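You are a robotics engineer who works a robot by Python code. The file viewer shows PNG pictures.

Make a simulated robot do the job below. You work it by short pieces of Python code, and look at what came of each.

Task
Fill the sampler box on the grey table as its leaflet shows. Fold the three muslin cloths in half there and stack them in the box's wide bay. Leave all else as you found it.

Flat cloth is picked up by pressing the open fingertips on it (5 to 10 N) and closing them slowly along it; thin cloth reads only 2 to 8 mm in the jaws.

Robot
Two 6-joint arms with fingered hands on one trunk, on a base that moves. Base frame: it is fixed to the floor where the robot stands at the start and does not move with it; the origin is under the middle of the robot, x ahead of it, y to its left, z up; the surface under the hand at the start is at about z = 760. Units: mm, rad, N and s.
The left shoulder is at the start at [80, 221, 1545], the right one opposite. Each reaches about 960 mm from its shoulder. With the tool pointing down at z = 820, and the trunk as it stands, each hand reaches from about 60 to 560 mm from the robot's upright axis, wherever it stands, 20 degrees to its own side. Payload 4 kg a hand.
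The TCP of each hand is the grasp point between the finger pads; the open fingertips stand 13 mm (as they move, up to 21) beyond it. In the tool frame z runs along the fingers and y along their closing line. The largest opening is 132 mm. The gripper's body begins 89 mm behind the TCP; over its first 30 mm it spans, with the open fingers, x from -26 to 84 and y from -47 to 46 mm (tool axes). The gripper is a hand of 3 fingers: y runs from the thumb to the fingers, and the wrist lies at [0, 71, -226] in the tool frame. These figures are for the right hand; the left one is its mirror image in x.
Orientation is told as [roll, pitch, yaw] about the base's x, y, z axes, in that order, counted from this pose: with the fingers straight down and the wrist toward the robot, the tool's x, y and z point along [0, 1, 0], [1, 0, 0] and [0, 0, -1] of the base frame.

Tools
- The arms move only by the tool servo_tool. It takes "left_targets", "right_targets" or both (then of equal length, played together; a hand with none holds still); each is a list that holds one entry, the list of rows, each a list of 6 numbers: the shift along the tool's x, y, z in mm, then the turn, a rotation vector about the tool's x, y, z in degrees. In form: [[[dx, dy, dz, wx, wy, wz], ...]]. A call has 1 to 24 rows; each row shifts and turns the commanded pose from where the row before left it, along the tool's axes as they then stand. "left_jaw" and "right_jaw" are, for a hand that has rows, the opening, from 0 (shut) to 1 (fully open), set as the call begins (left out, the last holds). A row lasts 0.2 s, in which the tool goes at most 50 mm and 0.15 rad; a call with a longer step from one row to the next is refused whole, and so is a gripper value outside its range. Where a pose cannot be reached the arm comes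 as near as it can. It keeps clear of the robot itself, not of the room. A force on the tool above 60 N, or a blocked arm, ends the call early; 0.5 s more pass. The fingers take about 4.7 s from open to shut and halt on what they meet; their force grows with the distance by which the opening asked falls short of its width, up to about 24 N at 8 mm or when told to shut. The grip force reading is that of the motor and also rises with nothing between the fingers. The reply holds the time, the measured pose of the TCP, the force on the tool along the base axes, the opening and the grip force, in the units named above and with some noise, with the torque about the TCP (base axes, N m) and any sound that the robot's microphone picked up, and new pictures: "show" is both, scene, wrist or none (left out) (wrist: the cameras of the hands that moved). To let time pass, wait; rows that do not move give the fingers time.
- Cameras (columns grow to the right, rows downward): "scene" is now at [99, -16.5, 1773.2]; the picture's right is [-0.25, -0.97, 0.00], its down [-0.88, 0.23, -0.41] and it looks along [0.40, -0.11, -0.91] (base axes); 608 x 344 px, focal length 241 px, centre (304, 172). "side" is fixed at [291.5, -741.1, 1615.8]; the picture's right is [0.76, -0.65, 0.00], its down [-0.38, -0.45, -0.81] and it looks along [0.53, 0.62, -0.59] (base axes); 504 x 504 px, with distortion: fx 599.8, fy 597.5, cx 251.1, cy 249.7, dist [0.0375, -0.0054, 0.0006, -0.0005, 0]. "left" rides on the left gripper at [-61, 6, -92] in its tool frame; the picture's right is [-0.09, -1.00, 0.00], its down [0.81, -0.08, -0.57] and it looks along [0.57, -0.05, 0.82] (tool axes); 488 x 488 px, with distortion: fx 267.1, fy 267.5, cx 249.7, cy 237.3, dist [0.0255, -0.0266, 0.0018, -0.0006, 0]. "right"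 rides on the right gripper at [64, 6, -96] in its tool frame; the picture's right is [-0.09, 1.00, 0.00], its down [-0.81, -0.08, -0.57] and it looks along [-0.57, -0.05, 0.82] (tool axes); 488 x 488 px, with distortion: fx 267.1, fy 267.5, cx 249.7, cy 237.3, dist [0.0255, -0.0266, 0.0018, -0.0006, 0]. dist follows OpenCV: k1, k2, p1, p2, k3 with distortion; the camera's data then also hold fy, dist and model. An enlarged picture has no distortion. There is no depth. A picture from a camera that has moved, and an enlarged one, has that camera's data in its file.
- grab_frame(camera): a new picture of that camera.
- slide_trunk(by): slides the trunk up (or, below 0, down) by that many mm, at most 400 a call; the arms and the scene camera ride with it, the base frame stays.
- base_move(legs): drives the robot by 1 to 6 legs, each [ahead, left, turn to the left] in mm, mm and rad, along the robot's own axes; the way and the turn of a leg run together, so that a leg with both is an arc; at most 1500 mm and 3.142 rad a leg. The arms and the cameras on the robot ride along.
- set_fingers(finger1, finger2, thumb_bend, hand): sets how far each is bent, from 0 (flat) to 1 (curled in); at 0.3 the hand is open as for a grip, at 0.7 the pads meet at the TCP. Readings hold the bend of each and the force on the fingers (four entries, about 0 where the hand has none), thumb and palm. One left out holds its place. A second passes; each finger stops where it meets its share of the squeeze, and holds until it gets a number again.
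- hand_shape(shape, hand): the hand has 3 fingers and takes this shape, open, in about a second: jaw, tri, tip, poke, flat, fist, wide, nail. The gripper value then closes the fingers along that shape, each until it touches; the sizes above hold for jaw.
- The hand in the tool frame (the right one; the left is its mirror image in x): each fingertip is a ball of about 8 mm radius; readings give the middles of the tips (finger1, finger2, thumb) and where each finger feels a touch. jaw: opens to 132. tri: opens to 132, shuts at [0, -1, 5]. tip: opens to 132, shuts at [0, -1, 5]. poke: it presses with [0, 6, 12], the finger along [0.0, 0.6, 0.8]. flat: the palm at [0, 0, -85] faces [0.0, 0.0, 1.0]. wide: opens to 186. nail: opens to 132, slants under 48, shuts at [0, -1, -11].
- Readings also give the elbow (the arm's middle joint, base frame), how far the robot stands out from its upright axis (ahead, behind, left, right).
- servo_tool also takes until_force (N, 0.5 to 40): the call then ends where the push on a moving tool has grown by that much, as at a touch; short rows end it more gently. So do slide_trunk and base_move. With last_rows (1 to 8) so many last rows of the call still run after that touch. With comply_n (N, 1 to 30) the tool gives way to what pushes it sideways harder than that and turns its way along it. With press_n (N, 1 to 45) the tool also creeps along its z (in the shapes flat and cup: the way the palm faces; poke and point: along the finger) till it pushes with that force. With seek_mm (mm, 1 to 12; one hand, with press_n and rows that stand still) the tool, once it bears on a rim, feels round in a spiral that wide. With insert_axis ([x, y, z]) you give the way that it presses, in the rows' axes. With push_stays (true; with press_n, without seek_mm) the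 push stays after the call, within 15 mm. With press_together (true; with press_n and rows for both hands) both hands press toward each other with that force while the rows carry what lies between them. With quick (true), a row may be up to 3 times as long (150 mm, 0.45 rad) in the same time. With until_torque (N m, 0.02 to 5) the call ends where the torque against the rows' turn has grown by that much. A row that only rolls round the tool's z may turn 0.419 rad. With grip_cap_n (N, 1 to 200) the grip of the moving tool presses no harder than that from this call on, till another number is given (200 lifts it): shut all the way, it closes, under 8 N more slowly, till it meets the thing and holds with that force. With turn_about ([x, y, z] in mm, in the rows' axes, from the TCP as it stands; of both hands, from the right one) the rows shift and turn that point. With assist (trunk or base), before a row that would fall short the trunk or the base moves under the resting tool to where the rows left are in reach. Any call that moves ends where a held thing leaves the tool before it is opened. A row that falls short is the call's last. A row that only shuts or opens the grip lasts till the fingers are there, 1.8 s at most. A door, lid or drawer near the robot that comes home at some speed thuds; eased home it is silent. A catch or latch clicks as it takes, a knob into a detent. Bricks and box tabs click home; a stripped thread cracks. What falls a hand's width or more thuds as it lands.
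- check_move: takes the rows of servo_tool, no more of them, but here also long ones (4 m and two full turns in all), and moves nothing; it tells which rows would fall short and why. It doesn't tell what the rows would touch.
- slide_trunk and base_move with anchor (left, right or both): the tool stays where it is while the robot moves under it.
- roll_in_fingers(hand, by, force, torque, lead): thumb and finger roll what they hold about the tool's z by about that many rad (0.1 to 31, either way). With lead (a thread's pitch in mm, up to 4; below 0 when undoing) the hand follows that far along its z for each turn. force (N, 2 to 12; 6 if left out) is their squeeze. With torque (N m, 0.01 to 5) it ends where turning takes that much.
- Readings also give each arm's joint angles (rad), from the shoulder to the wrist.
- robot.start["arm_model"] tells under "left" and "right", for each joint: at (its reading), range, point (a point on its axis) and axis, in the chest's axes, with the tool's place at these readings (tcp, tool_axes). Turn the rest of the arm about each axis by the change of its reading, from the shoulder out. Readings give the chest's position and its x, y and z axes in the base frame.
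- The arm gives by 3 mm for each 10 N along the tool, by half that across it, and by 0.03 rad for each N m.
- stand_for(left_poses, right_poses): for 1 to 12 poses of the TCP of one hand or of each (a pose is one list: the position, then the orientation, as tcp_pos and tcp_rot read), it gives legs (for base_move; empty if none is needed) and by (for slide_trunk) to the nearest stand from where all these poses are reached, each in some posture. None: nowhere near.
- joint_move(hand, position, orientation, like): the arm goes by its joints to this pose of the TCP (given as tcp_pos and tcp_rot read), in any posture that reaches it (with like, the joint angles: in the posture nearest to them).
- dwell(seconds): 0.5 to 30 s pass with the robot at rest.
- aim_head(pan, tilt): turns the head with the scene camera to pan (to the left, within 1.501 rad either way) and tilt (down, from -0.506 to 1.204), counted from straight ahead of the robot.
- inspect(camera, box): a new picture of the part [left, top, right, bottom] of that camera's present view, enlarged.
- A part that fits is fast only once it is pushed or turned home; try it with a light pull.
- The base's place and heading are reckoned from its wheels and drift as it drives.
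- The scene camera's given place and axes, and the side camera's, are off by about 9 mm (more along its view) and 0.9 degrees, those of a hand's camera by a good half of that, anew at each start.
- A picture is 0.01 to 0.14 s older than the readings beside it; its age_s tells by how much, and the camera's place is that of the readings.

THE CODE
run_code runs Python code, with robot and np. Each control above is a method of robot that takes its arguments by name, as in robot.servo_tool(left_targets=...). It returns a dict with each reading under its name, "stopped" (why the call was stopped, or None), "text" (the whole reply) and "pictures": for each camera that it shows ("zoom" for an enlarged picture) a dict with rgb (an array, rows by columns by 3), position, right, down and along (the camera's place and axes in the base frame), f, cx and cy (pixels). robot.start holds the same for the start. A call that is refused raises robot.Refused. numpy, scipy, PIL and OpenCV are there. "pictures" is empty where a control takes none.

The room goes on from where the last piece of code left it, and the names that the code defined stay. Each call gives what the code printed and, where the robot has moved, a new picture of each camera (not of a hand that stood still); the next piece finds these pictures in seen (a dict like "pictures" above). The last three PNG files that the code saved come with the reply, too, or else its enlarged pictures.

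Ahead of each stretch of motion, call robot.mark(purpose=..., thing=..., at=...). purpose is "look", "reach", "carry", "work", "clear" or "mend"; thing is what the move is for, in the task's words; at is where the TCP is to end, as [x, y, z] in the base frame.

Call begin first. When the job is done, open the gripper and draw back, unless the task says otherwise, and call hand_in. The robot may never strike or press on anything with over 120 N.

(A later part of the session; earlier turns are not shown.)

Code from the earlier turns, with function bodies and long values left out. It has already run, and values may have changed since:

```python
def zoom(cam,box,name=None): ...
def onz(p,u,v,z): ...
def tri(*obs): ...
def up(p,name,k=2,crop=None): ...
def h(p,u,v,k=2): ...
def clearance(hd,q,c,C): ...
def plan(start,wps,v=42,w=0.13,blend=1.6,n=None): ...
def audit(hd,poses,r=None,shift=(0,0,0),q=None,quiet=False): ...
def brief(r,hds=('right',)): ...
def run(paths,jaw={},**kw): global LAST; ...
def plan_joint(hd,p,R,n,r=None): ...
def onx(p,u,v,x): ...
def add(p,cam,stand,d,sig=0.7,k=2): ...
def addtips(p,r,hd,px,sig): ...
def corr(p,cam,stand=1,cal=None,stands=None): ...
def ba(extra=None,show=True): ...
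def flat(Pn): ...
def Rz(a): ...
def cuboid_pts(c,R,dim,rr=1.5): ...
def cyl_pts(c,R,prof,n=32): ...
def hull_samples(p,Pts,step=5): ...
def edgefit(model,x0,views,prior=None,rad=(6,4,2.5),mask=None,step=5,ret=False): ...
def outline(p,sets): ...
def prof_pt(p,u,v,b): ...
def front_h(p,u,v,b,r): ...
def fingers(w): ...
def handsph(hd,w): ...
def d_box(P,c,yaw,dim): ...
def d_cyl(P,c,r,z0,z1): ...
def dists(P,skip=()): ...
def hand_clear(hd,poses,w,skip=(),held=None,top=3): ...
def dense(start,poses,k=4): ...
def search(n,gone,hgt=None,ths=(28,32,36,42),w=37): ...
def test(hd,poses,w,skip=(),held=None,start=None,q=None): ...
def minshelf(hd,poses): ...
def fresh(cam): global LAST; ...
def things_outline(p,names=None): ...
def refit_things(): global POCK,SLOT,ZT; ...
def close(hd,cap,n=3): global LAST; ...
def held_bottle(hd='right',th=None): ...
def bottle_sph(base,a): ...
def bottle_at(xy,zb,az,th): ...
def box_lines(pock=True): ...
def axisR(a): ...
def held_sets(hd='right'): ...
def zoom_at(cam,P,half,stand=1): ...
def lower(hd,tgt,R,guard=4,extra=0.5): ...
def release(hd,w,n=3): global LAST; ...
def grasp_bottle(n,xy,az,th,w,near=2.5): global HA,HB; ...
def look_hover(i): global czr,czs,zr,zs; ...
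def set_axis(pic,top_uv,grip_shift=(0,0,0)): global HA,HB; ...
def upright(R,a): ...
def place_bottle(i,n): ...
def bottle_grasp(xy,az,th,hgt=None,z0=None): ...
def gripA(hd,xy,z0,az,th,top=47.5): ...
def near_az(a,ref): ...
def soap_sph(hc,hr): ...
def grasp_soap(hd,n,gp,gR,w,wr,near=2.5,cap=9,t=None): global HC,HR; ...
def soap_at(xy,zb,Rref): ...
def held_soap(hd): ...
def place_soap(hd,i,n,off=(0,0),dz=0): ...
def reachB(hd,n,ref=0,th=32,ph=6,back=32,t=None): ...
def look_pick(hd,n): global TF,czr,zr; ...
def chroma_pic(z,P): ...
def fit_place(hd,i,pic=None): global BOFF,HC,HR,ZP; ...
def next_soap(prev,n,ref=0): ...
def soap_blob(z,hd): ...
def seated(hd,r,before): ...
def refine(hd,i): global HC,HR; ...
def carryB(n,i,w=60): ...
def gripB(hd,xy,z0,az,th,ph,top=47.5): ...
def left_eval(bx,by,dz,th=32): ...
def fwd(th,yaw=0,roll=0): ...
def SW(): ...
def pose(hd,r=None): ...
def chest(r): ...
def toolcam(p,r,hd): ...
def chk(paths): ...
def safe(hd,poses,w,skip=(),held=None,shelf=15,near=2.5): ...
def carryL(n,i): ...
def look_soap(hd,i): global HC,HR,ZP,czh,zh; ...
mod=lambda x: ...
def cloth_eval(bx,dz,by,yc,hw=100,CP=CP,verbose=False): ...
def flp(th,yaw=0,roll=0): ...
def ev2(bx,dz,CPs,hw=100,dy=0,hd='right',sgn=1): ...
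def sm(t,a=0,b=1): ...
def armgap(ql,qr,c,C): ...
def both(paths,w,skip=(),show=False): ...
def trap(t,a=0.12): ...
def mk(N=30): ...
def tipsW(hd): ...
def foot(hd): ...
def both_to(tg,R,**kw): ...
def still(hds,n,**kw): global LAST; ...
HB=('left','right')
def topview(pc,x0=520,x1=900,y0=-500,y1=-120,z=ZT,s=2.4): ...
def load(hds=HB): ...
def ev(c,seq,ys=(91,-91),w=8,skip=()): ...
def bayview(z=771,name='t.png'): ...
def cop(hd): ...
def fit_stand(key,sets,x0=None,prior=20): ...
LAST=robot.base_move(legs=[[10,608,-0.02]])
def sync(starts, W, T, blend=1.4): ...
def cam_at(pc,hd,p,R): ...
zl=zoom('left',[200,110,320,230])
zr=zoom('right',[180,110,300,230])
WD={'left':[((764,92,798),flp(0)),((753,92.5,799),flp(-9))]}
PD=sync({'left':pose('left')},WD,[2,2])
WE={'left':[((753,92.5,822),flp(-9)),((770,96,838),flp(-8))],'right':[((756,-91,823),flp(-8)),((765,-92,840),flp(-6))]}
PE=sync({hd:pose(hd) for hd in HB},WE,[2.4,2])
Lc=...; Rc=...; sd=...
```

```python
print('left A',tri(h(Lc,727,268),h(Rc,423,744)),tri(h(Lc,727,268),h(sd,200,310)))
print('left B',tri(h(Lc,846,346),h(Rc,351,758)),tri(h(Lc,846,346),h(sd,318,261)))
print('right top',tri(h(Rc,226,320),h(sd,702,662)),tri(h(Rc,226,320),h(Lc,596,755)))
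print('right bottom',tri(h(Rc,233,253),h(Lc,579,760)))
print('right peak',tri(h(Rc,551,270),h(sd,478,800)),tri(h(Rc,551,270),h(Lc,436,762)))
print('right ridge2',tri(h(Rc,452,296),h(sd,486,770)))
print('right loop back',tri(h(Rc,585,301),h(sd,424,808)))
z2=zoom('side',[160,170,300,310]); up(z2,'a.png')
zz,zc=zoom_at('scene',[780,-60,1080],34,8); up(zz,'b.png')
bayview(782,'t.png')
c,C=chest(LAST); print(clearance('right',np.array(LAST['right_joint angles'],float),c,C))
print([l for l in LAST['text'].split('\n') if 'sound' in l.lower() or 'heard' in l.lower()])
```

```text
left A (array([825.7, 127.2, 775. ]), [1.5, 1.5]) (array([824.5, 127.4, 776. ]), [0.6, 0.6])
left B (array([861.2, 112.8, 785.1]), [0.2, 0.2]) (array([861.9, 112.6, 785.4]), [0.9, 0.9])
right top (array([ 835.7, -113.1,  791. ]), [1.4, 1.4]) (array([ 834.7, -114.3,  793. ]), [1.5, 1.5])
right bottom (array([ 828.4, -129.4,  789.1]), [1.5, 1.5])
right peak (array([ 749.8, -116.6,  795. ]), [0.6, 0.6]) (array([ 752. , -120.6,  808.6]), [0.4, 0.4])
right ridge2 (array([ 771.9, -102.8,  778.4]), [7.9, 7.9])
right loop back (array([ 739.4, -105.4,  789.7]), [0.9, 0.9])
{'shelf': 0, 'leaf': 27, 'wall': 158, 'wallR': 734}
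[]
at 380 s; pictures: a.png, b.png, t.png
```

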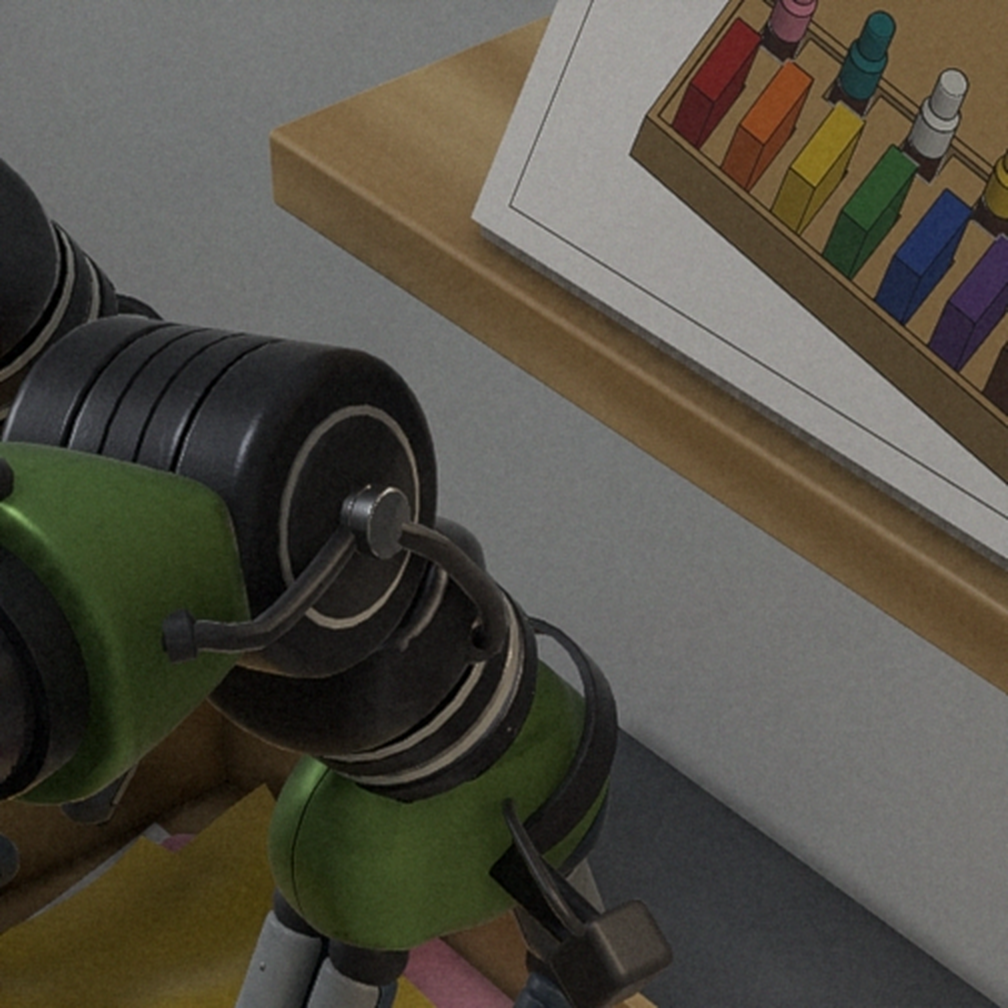

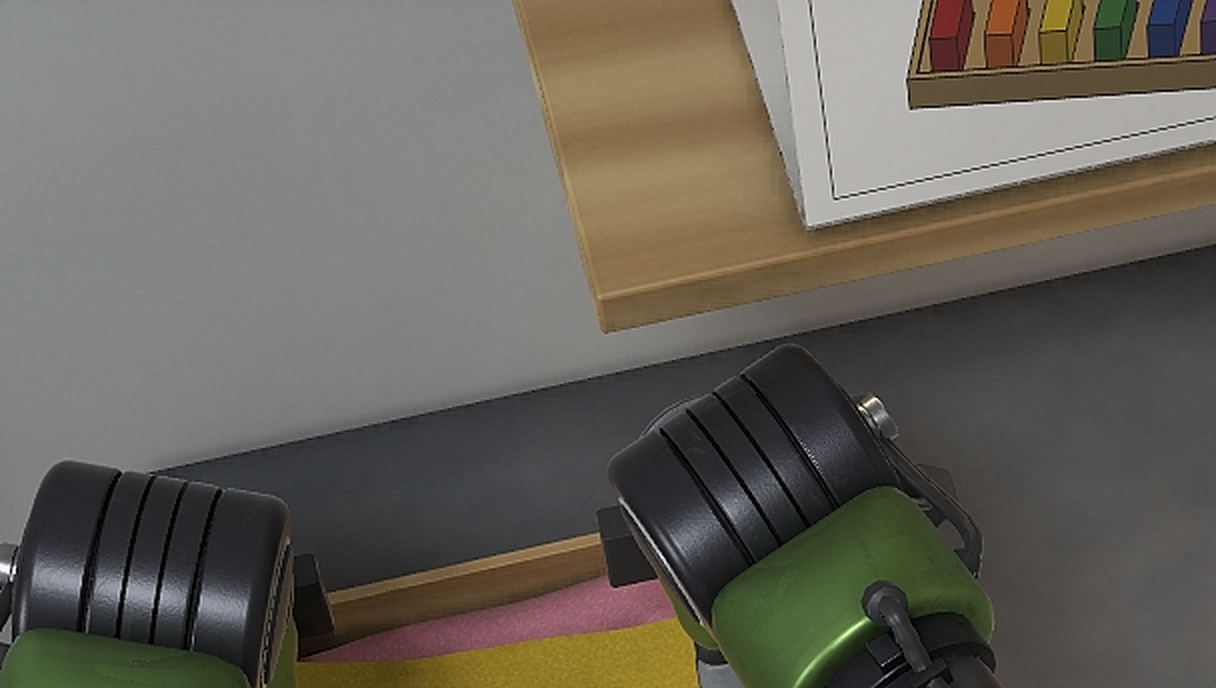

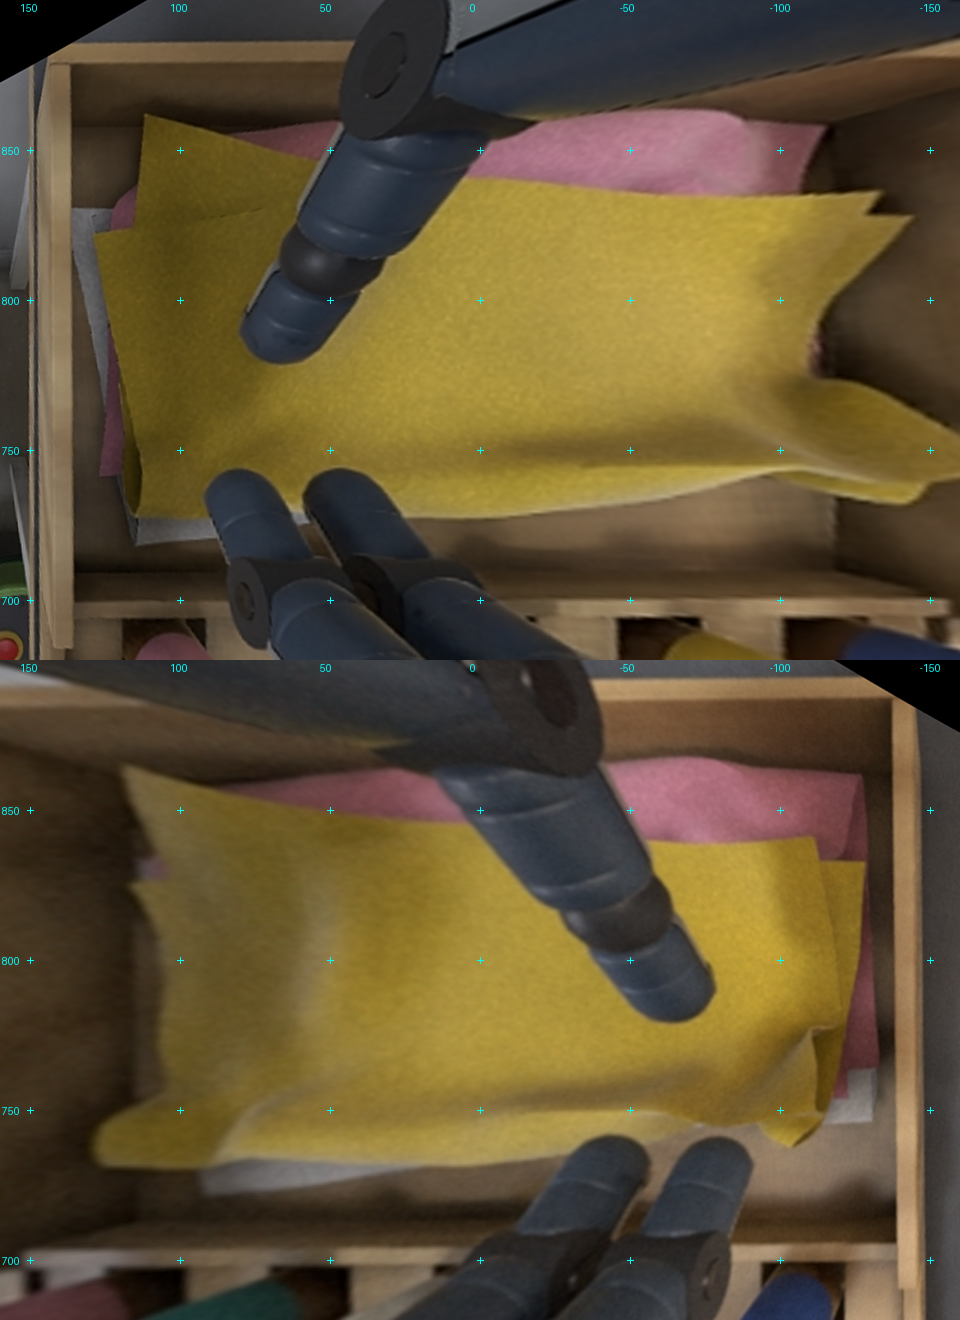

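```python
print(np.round(tipsW('left'),1),pose('left')[0])
Rs=flp(-8)
WF={'left':[((781,97,806),Rs),((782,97,794),Rs),((782,97,788),Rs),((814,86,788),Rs),((808,88,830),Rs)]}
PF=sync({'left':pose('left')},WF,[3,2,1,4,3])
both(PF,24,skip=('table',))
print(hand_clear('left',[(np.array([814,86,788.]),Rs)],24,('table',),top=5))
print(hand_clear('left',[(np.array([818,86,788.]),Rs)],24,('table',),top=5))
zl=zoom('left',[190,110,440,360]); up(zl,'a.png')
```

```text
[[749.7 107.6 835.9]
 [748.8  83.9 836. ]
 [790.7  95.7 830.8]] [769.8  96.1 837.5]
rows 15 ikerr 0.0 margin 0.25 dq 0.09 armgap 72 {'shelf': 90, 'leaf': 156, 'wall': 104, 'wallR': 1024}
   left step 13.6 0.1 [('box back', 1.0), ('box L', 22.0), ('pink bottle', 37.5)]
   check_move True
[('box back', -1.8), ('box L', 32.4), ('box low', 67.9), ('pink bottle', 70.7), ('teal bottle', 71.9)]
[('box back', -4.9), ('box L', 32.4), ('box low', 71.8), ('pink bottle', 74.7), ('teal bottle', 75.8)]
at 380 s; pictures: scene, side, a.png
```

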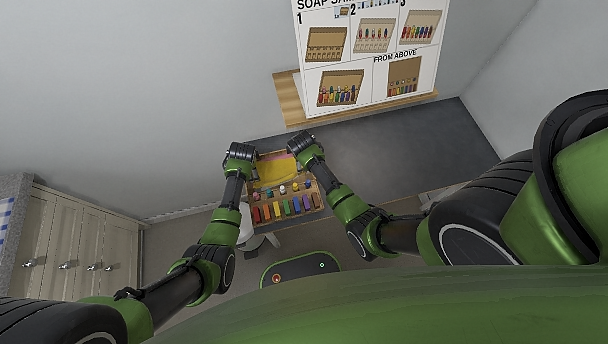

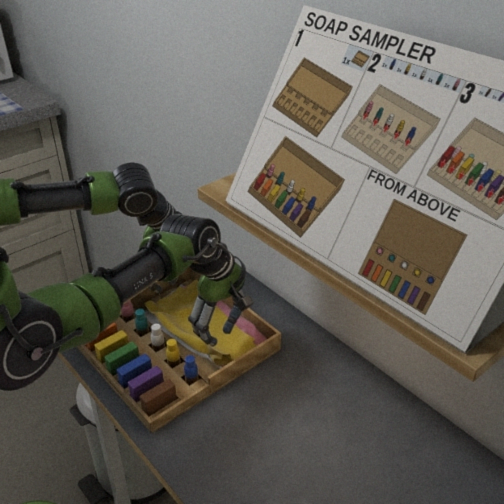

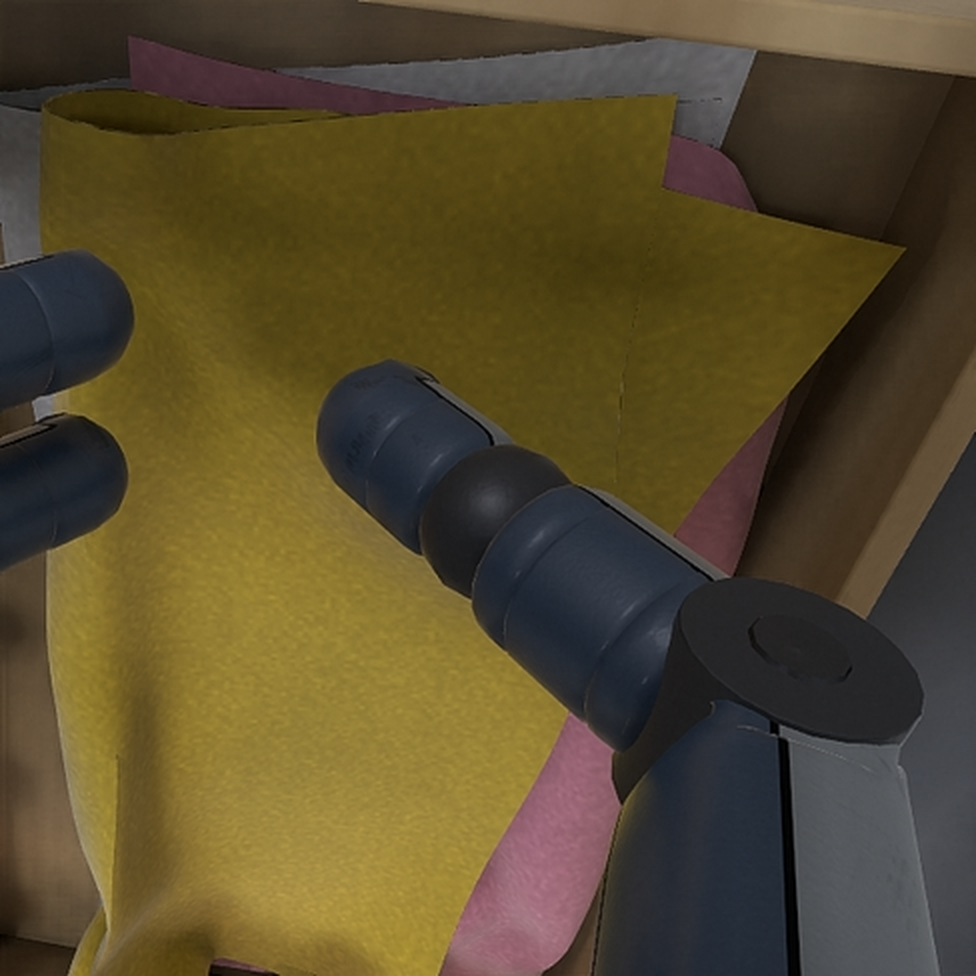

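```python
print(hand_clear('left',[(np.array([803,86,788.]),Rs)],24,('table',),top=3))
robot.mark(purpose='work',thing='yellow muslin cloth',at=[803,86,788])
PF={'left':plan(pose('left'),[((772,97,805),Rs,14),((772,97,792.5),Rs,8)],blend=1.2)}
both(PF,24,skip=('table',)); run(PF)
T0={hd:(np.array(LAST[hd+'_ft_force']),np.array(LAST[hd+'_wrist_torque'])) for hd in HB}
still(['left'],7,press_n=2); load(['left']); print(pose('left')[0],np.round(tipsW('left'),1))
```

```text
[('box back', 6.4), ('box L', 32.4), ('box low', 57.4)]
rows 6 ikerr 0.0 margin 0.25 dq 0.05 armgap 74 {'shelf': 101, 'leaf': 166, 'wall': 144, 'wallR': 1034}
   left step 11.7 0.1 [('box L', 21.8), ('pink bottle', 29.5), ('box low', 31.3)]
   check_move True
t 381.8 stopped None chest [228.4, 15.2, 1511.6]
left [755.8, 120.6, 793.2] [0.004, -0.141, -3.11] F [-0.3, 0.1, 0.2] w 24.1 g 0.1 ff [0.1, 0.0, 0.0, 0.0, 0.1, 0.0] tips [[-11.5, 19.6, 4.4], [12.2, 20.5, 4.5], [0.4, -21.7, 3.7]]
  err left [1.1 0.  0.7] [-0.2  0.1 -0. ]
t 383.3 stopped None chest [228.4, 15.2, 1511.6]
left [754.5, 120.4, 789.2] [0.004, -0.141, -3.11] F [-0.2, -0.3, 0.6] w 24.1 g 0.1 ff [0.1, 0.1, 0.0, 0.0, 0.0, 0.0] tips [[-11.5, 19.6, 4.4], [12.2, 20.5, 4.5], [0.4, -21.7, 3.7]]
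  left F [ 0.1 -0.4  0.4] centre of push x,y [-62.6 130.4] None
[771.8  96.8 789.2] [[751.8 108.3 787.6]
 [750.8  84.6 787.7]
 [792.7  96.4 782.5]]
at 383 s; pictures: scene, left, side
```

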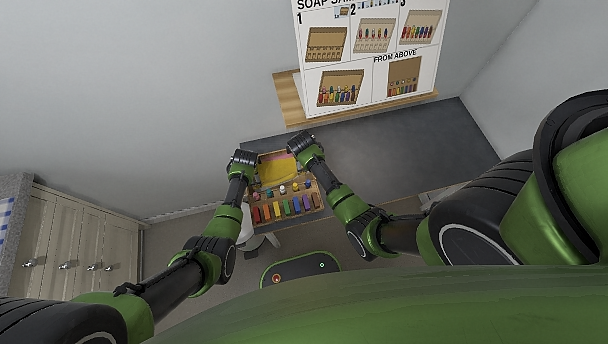

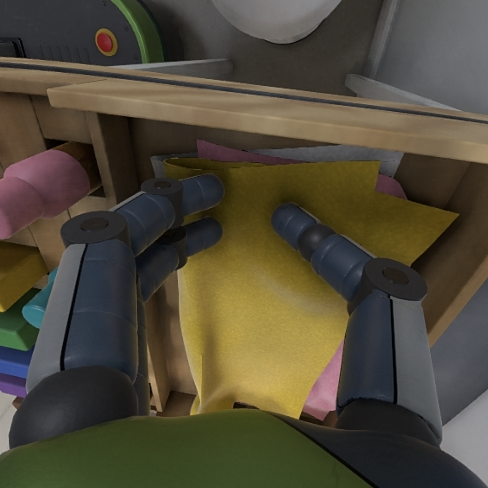

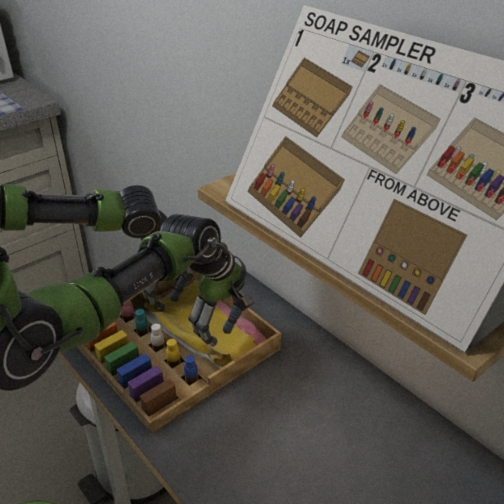

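```python
still(['left'],3,press_n=2); load(['left']); print(pose('left')[0])
F=LAST['left_ft_force'][2]-T0['left'][0][2]
if F>0.9:
    p,R=pose('left'); run({'left':plan((p,R),[(p+[15,-5.5,0],R,5)],blend=1.0)}); load(['left'])
L=fresh('left'); R_=fresh('right'); Lc=corr(L,'left',8); Rc=corr(R_,'right',8)
up(L,'b.png'); bayview(778,'t.png')
```

```text
t 384.3 stopped None chest [228.3, 15.2, 1511.6]
left [754.6, 120.7, 787.1] [0.004, -0.141, -3.11] F [-0.1, -0.6, 1.6] w 24.1 g 0.1 ff [0.1, 0.1, 0.0, 0.0, 0.0, 0.0] tips [[-11.5, 19.6, 4.4], [12.2, 20.5, 4.5], [-0.7, -19.8, 4.8]]
  left F [ 0.2 -0.7  1.4] centre of push x,y [-9.  70.8] None
[771.9  97.1 787.1]
t 385.7 stopped None chest [228.2, 15.2, 1511.6]
left [769.3, 115.8, 787.3] [0.004, -0.141, -3.11] F [-1.2, 0.2, 1.7] w 24.1 g 0.1 ff [0.1, 0.0, 0.0, 0.0, 0.0, 0.0] tips [[-11.5, 19.6, 4.4], [12.2, 20.5, 4.5], [0.2, -20.9, 3.9]]
  err left [-0.5  0.1  0.2] [ 0. -0.  0.]
  left F [-0.9  0.1  1.5] centre of push x,y [54.5 -0.9] None
at 386 s; pictures: scene, left, side, b.png, t.png
```

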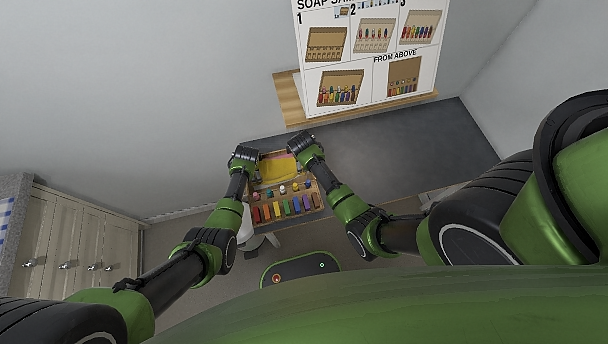

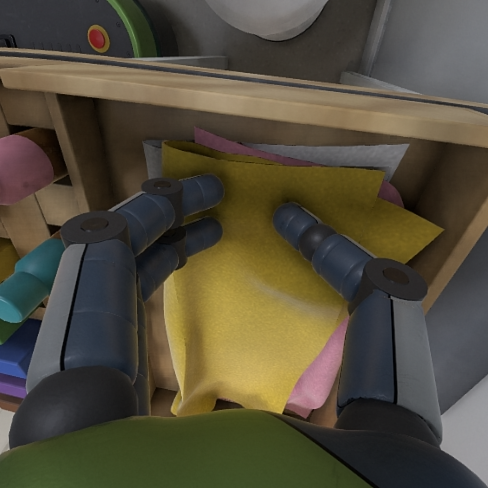

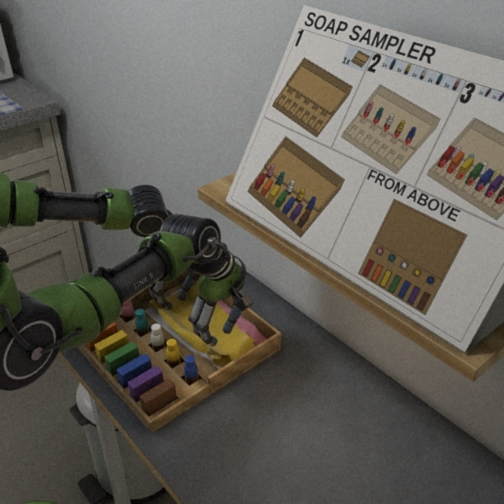

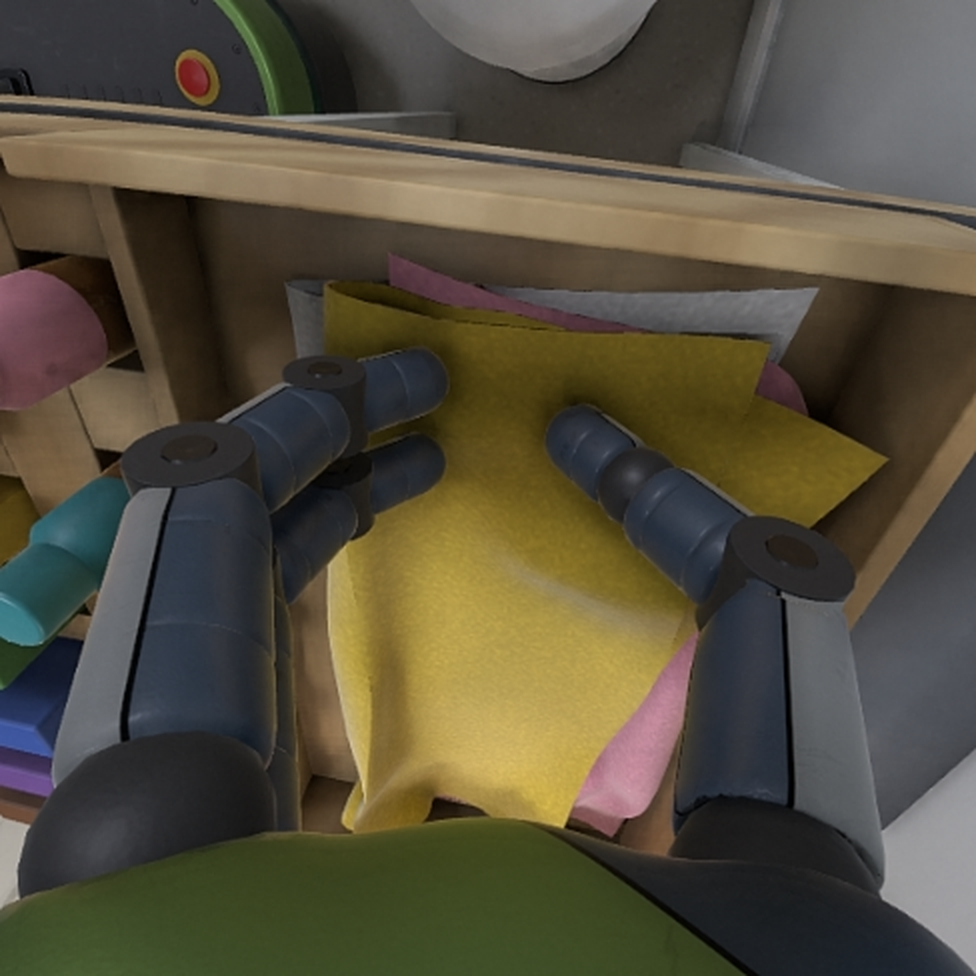

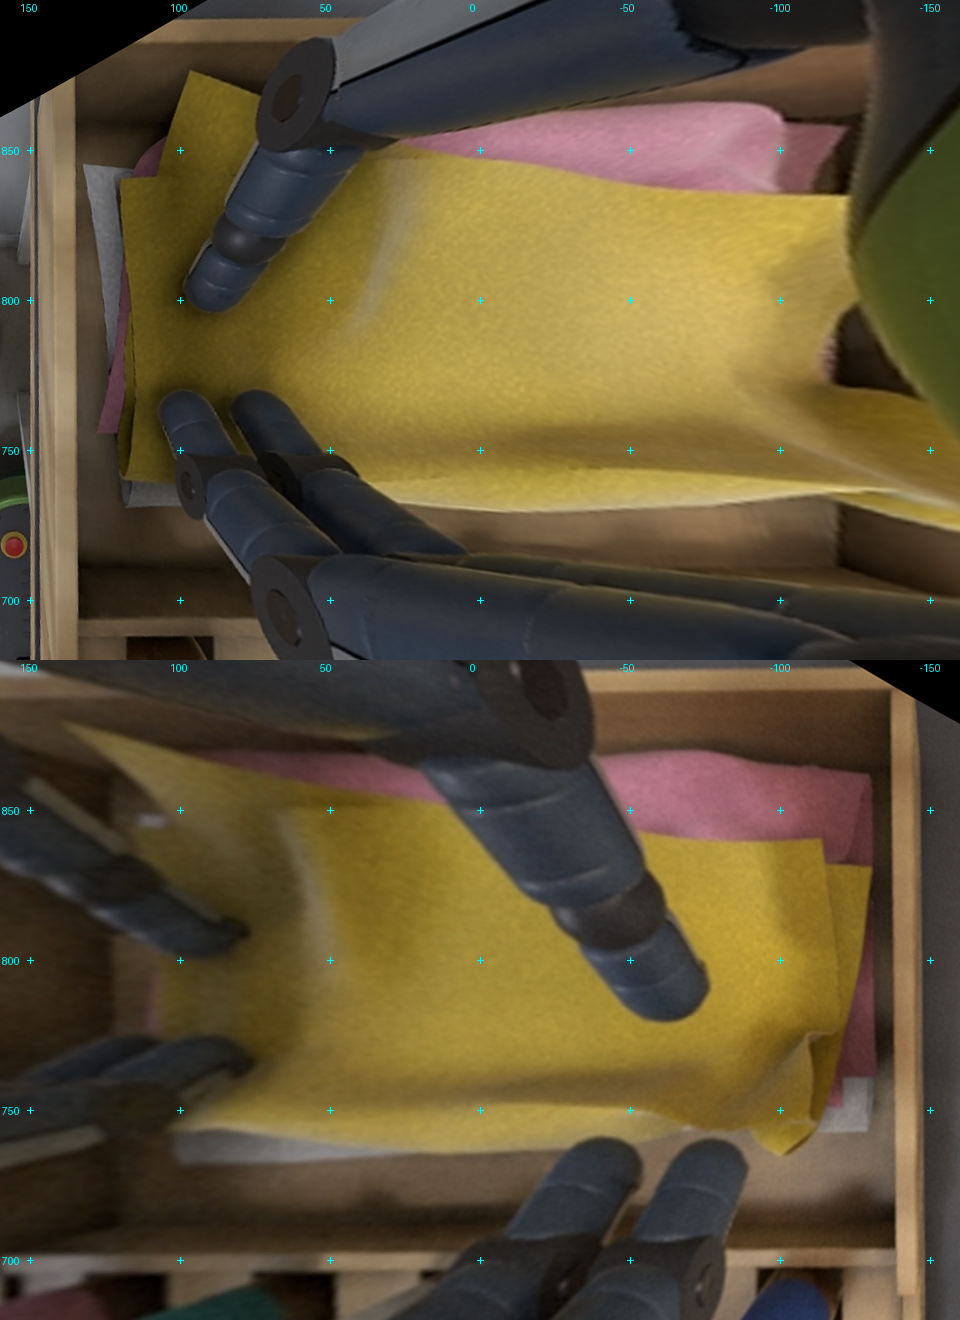

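```python
robot.mark(purpose='mend',thing='yellow muslin cloth',at=[768,97,787])
p,R=pose('left'); print(p)
run({'left':plan((p,R),[(p+[-18,5,0],R,6)],blend=1.0)}); load(['left'])
L=fresh('left'); R_=fresh('right'); Lc=corr(L,'left',8); Rc=corr(R_,'right',8)
up(L,'b.png'); bayview(778,'t.png')
```

```text
[786.4  91.8 787.3]
t 387.1 stopped None chest [228.2, 15.1, 1511.6]
left [751.1, 120.3, 787.2] [-0.005, -0.136, -3.108] F [0.8, -0.2, 2.3] w 23.8 g 0.1 ff [0.1, 0.0, 0.1, 0.1, 0.0, 0.1] tips [[-11.5, 19.6, 4.4], [12.2, 20.5, 4.5], [0.2, -20.9, 3.9]]
  err left [-0.   0.1 -0.1] [ 0.5 -0.3  0. ]
  left F [ 1.1 -0.3  2.1] centre of push x,y [-16.3  25.7] None
at 387 s; pictures: scene, left, side, b.png, t.png
```

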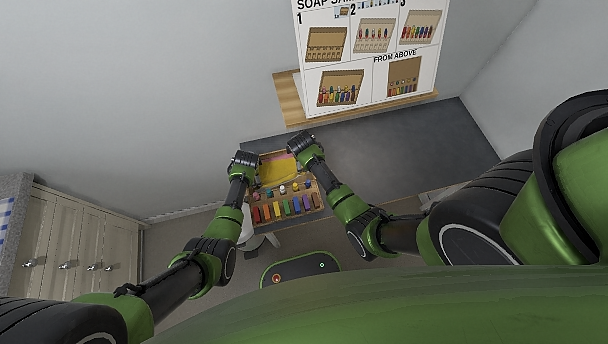

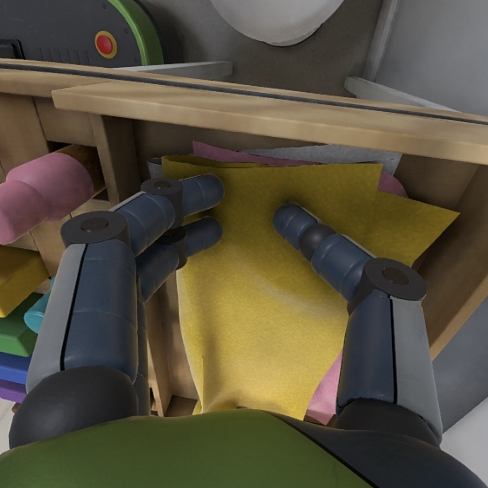

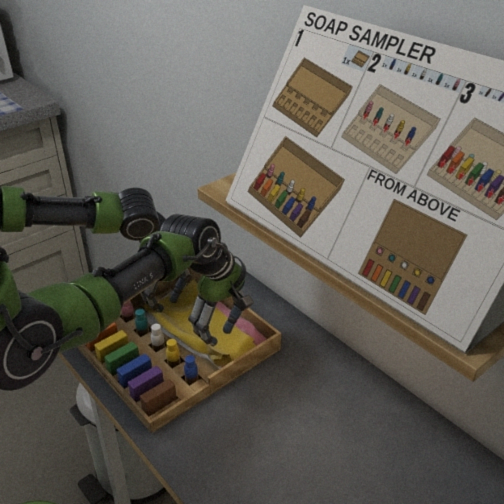

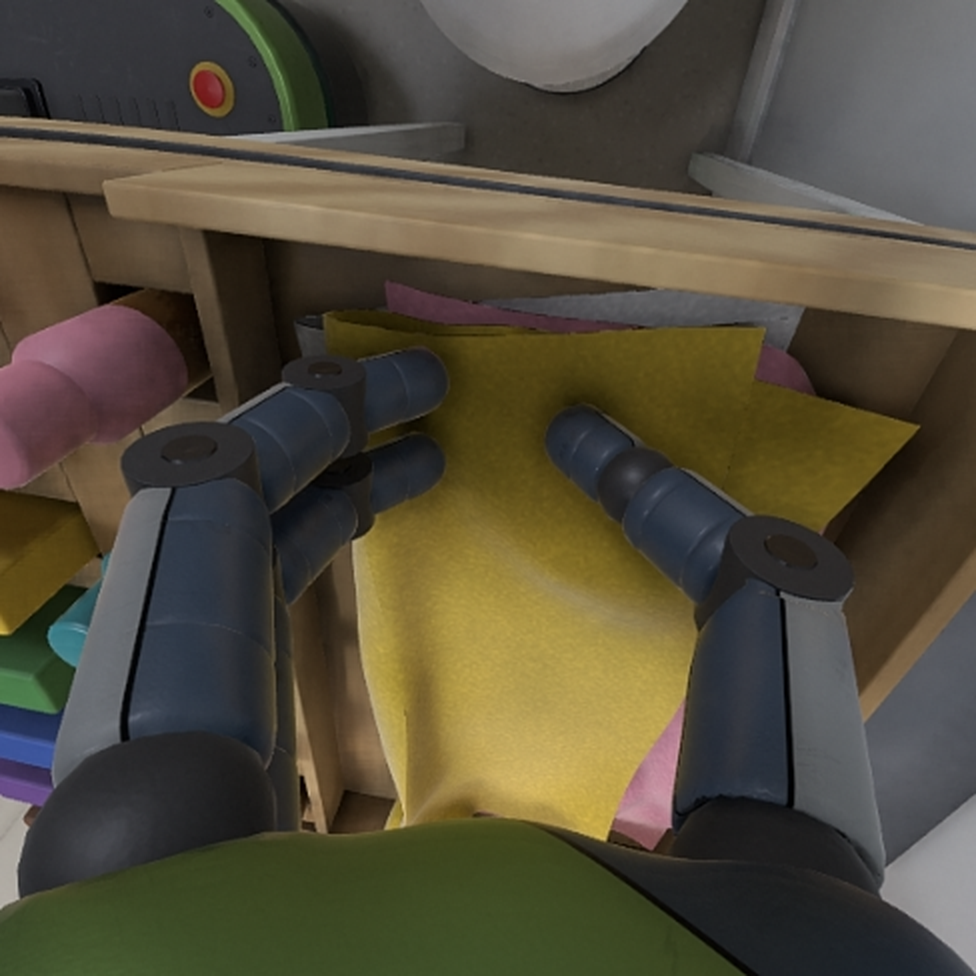

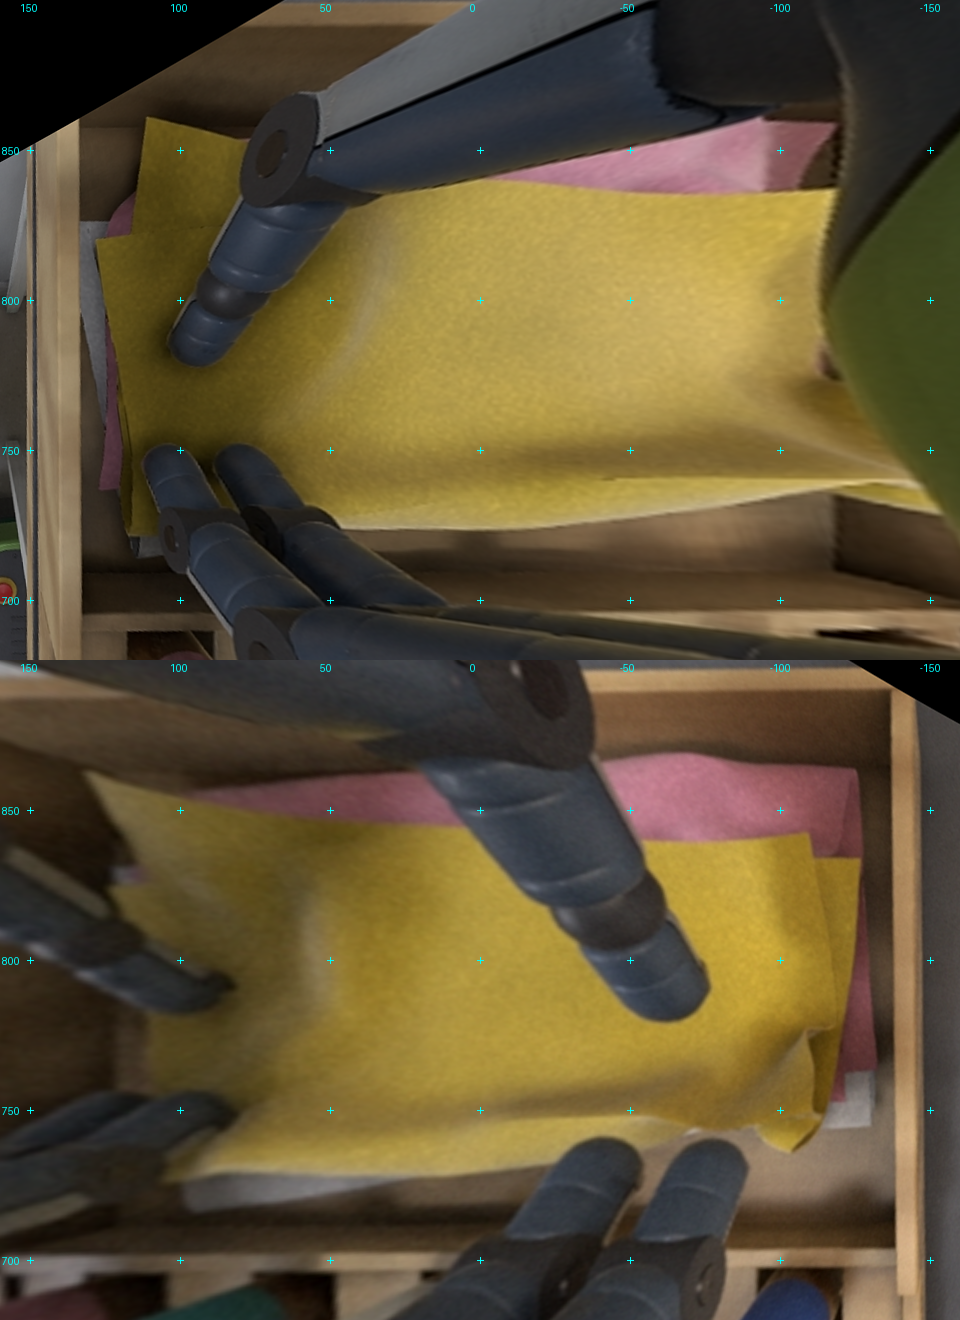

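```python
robot.mark(purpose='work',thing='yellow muslin cloth',at=[800,86,790])
p,R=pose('left')
ps=[(p+[0,0,2.0],R),(p+[0,0,3.1],R),(p+[2,-0.7,3.1],R),(p+[6,-2,3.1],R),(p+[10,-3.4,3.1],R),(p+[13,-4.4,3.1],R)]
run({'left':ps}); load(['left']); print(pose('left')[0])
L=fresh('left'); R_=fresh('right'); Lc=corr(L,'left',8); Rc=corr(R_,'right',8)
up(L,'b.png'); bayview(778,'t.png')
```

```text
t 388.6 stopped None chest [228.6, 15.2, 1511.5]
left [764.3, 116.1, 790.1] [-0.005, -0.138, -3.108] F [-0.4, 0.4, 0.3] w 23.4 g 0.0 ff [0.0, 0.0, 0.0, 0.0, 0.0, 0.1] tips [[-11.5, 19.6, 4.4], [12.2, 20.5, 4.5], [0.2, -20.9, 3.9]]
  err left [ 0.1 -0.2 -0.2] [-0.   0.1 -0. ]
  left F [-0.1  0.3  0.1] centre of push x,y [   2.6 -107.8] None
[781.4  92.2 790.1]
at 389 s; pictures: scene, left, side, b.png, t.png
```

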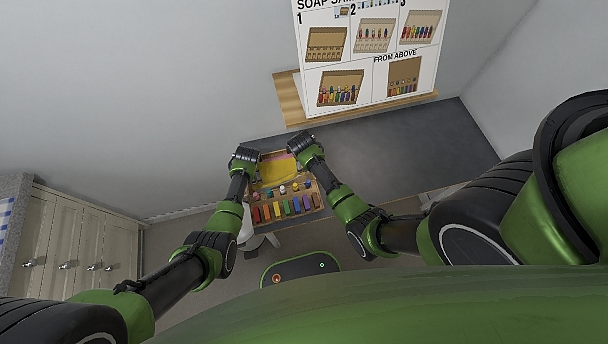

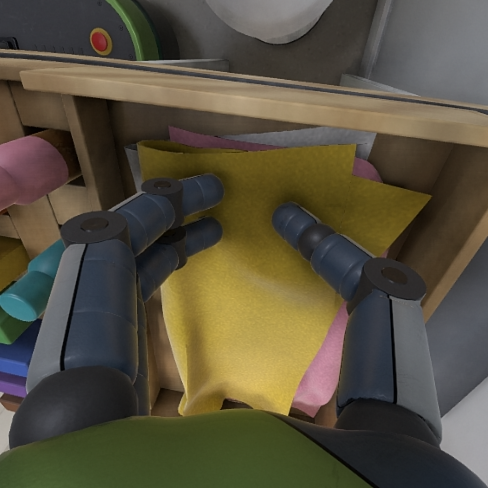

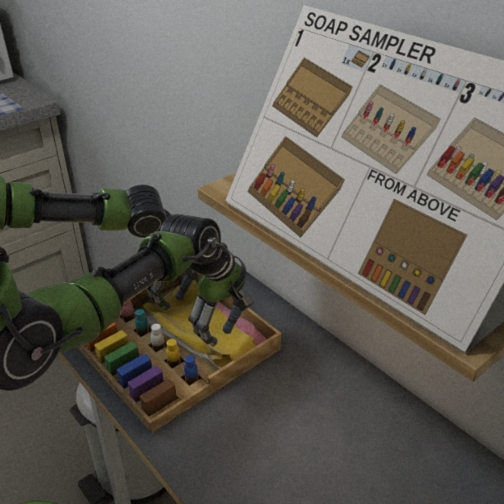

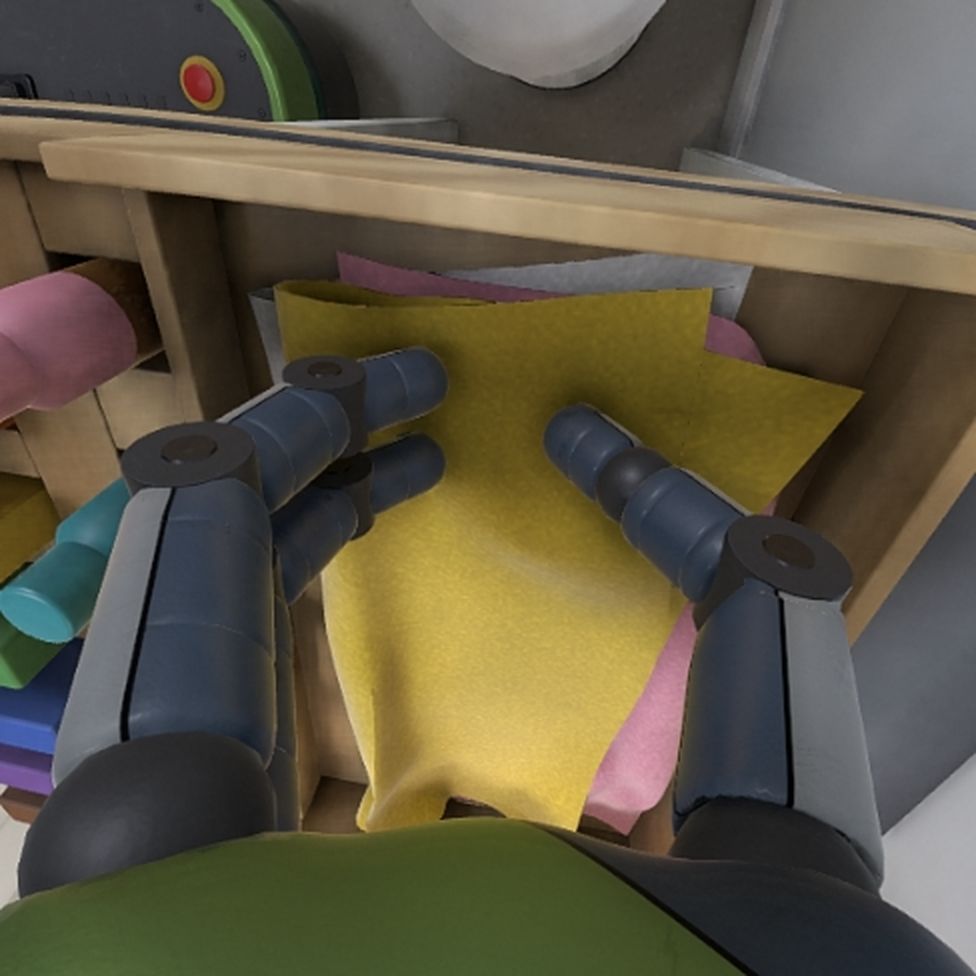

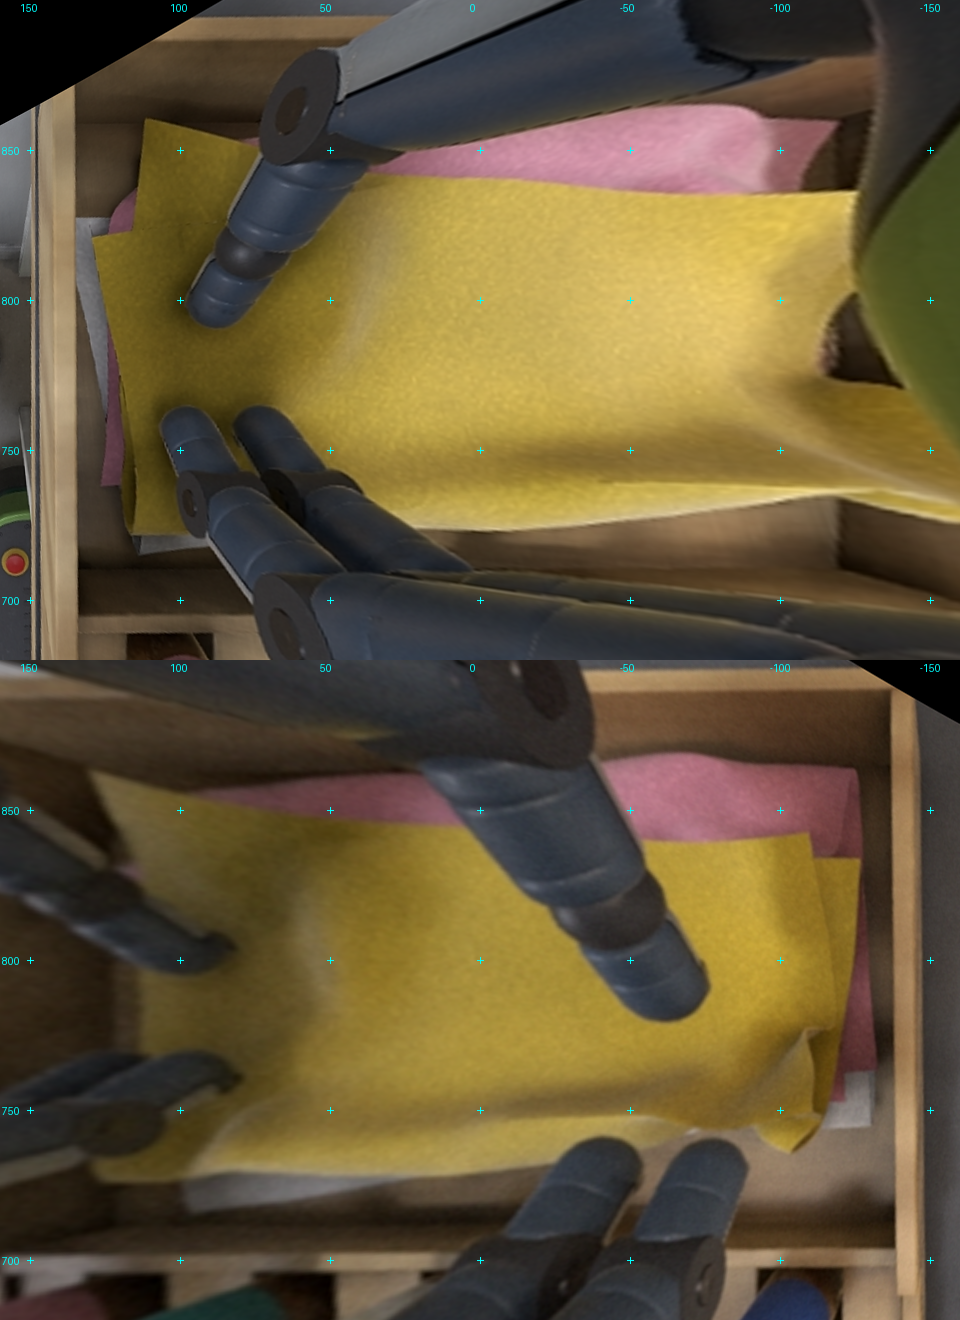

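```python
p,R=pose('left')
ps=[(p+[0,0,-1.0],R),(p+[1.5,-0.5,-1.0],R),(p+[4.5,-1.5,-1.0],R),(p+[7.5,-2.5,-1.0],R),(p+[9,-3,-1.0],R)]
run({'left':ps}); load(['left']); print(pose('left')[0])
L=fresh('left'); R_=fresh('right'); Lc=corr(L,'left',8); Rc=corr(R_,'right',8)
up(L,'b.png'); bayview(778,'t.png')
```

```text
t 389.9 stopped None chest [228.5, 15.1, 1511.5]
left [773.8, 113.4, 789.0] [-0.005, -0.138, -3.108] F [-0.6, 0.3, 0.0] w 23.4 g 0.0 ff [0.0, 0.0, 0.0, 0.1, 0.0, 0.0] tips [[-11.5, 19.6, 4.4], [12.2, 20.5, 4.5], [0.2, -20.9, 3.9]]
  err left [ 0.4 -0.  -0.1] [0. 0. 0.]
  left F [-0.3  0.2 -0.2] centre of push x,y [ 67.8 -45.2] None
[790.8  89.2 789. ]
at 390 s; pictures: scene, left, side, b.png, t.png
```

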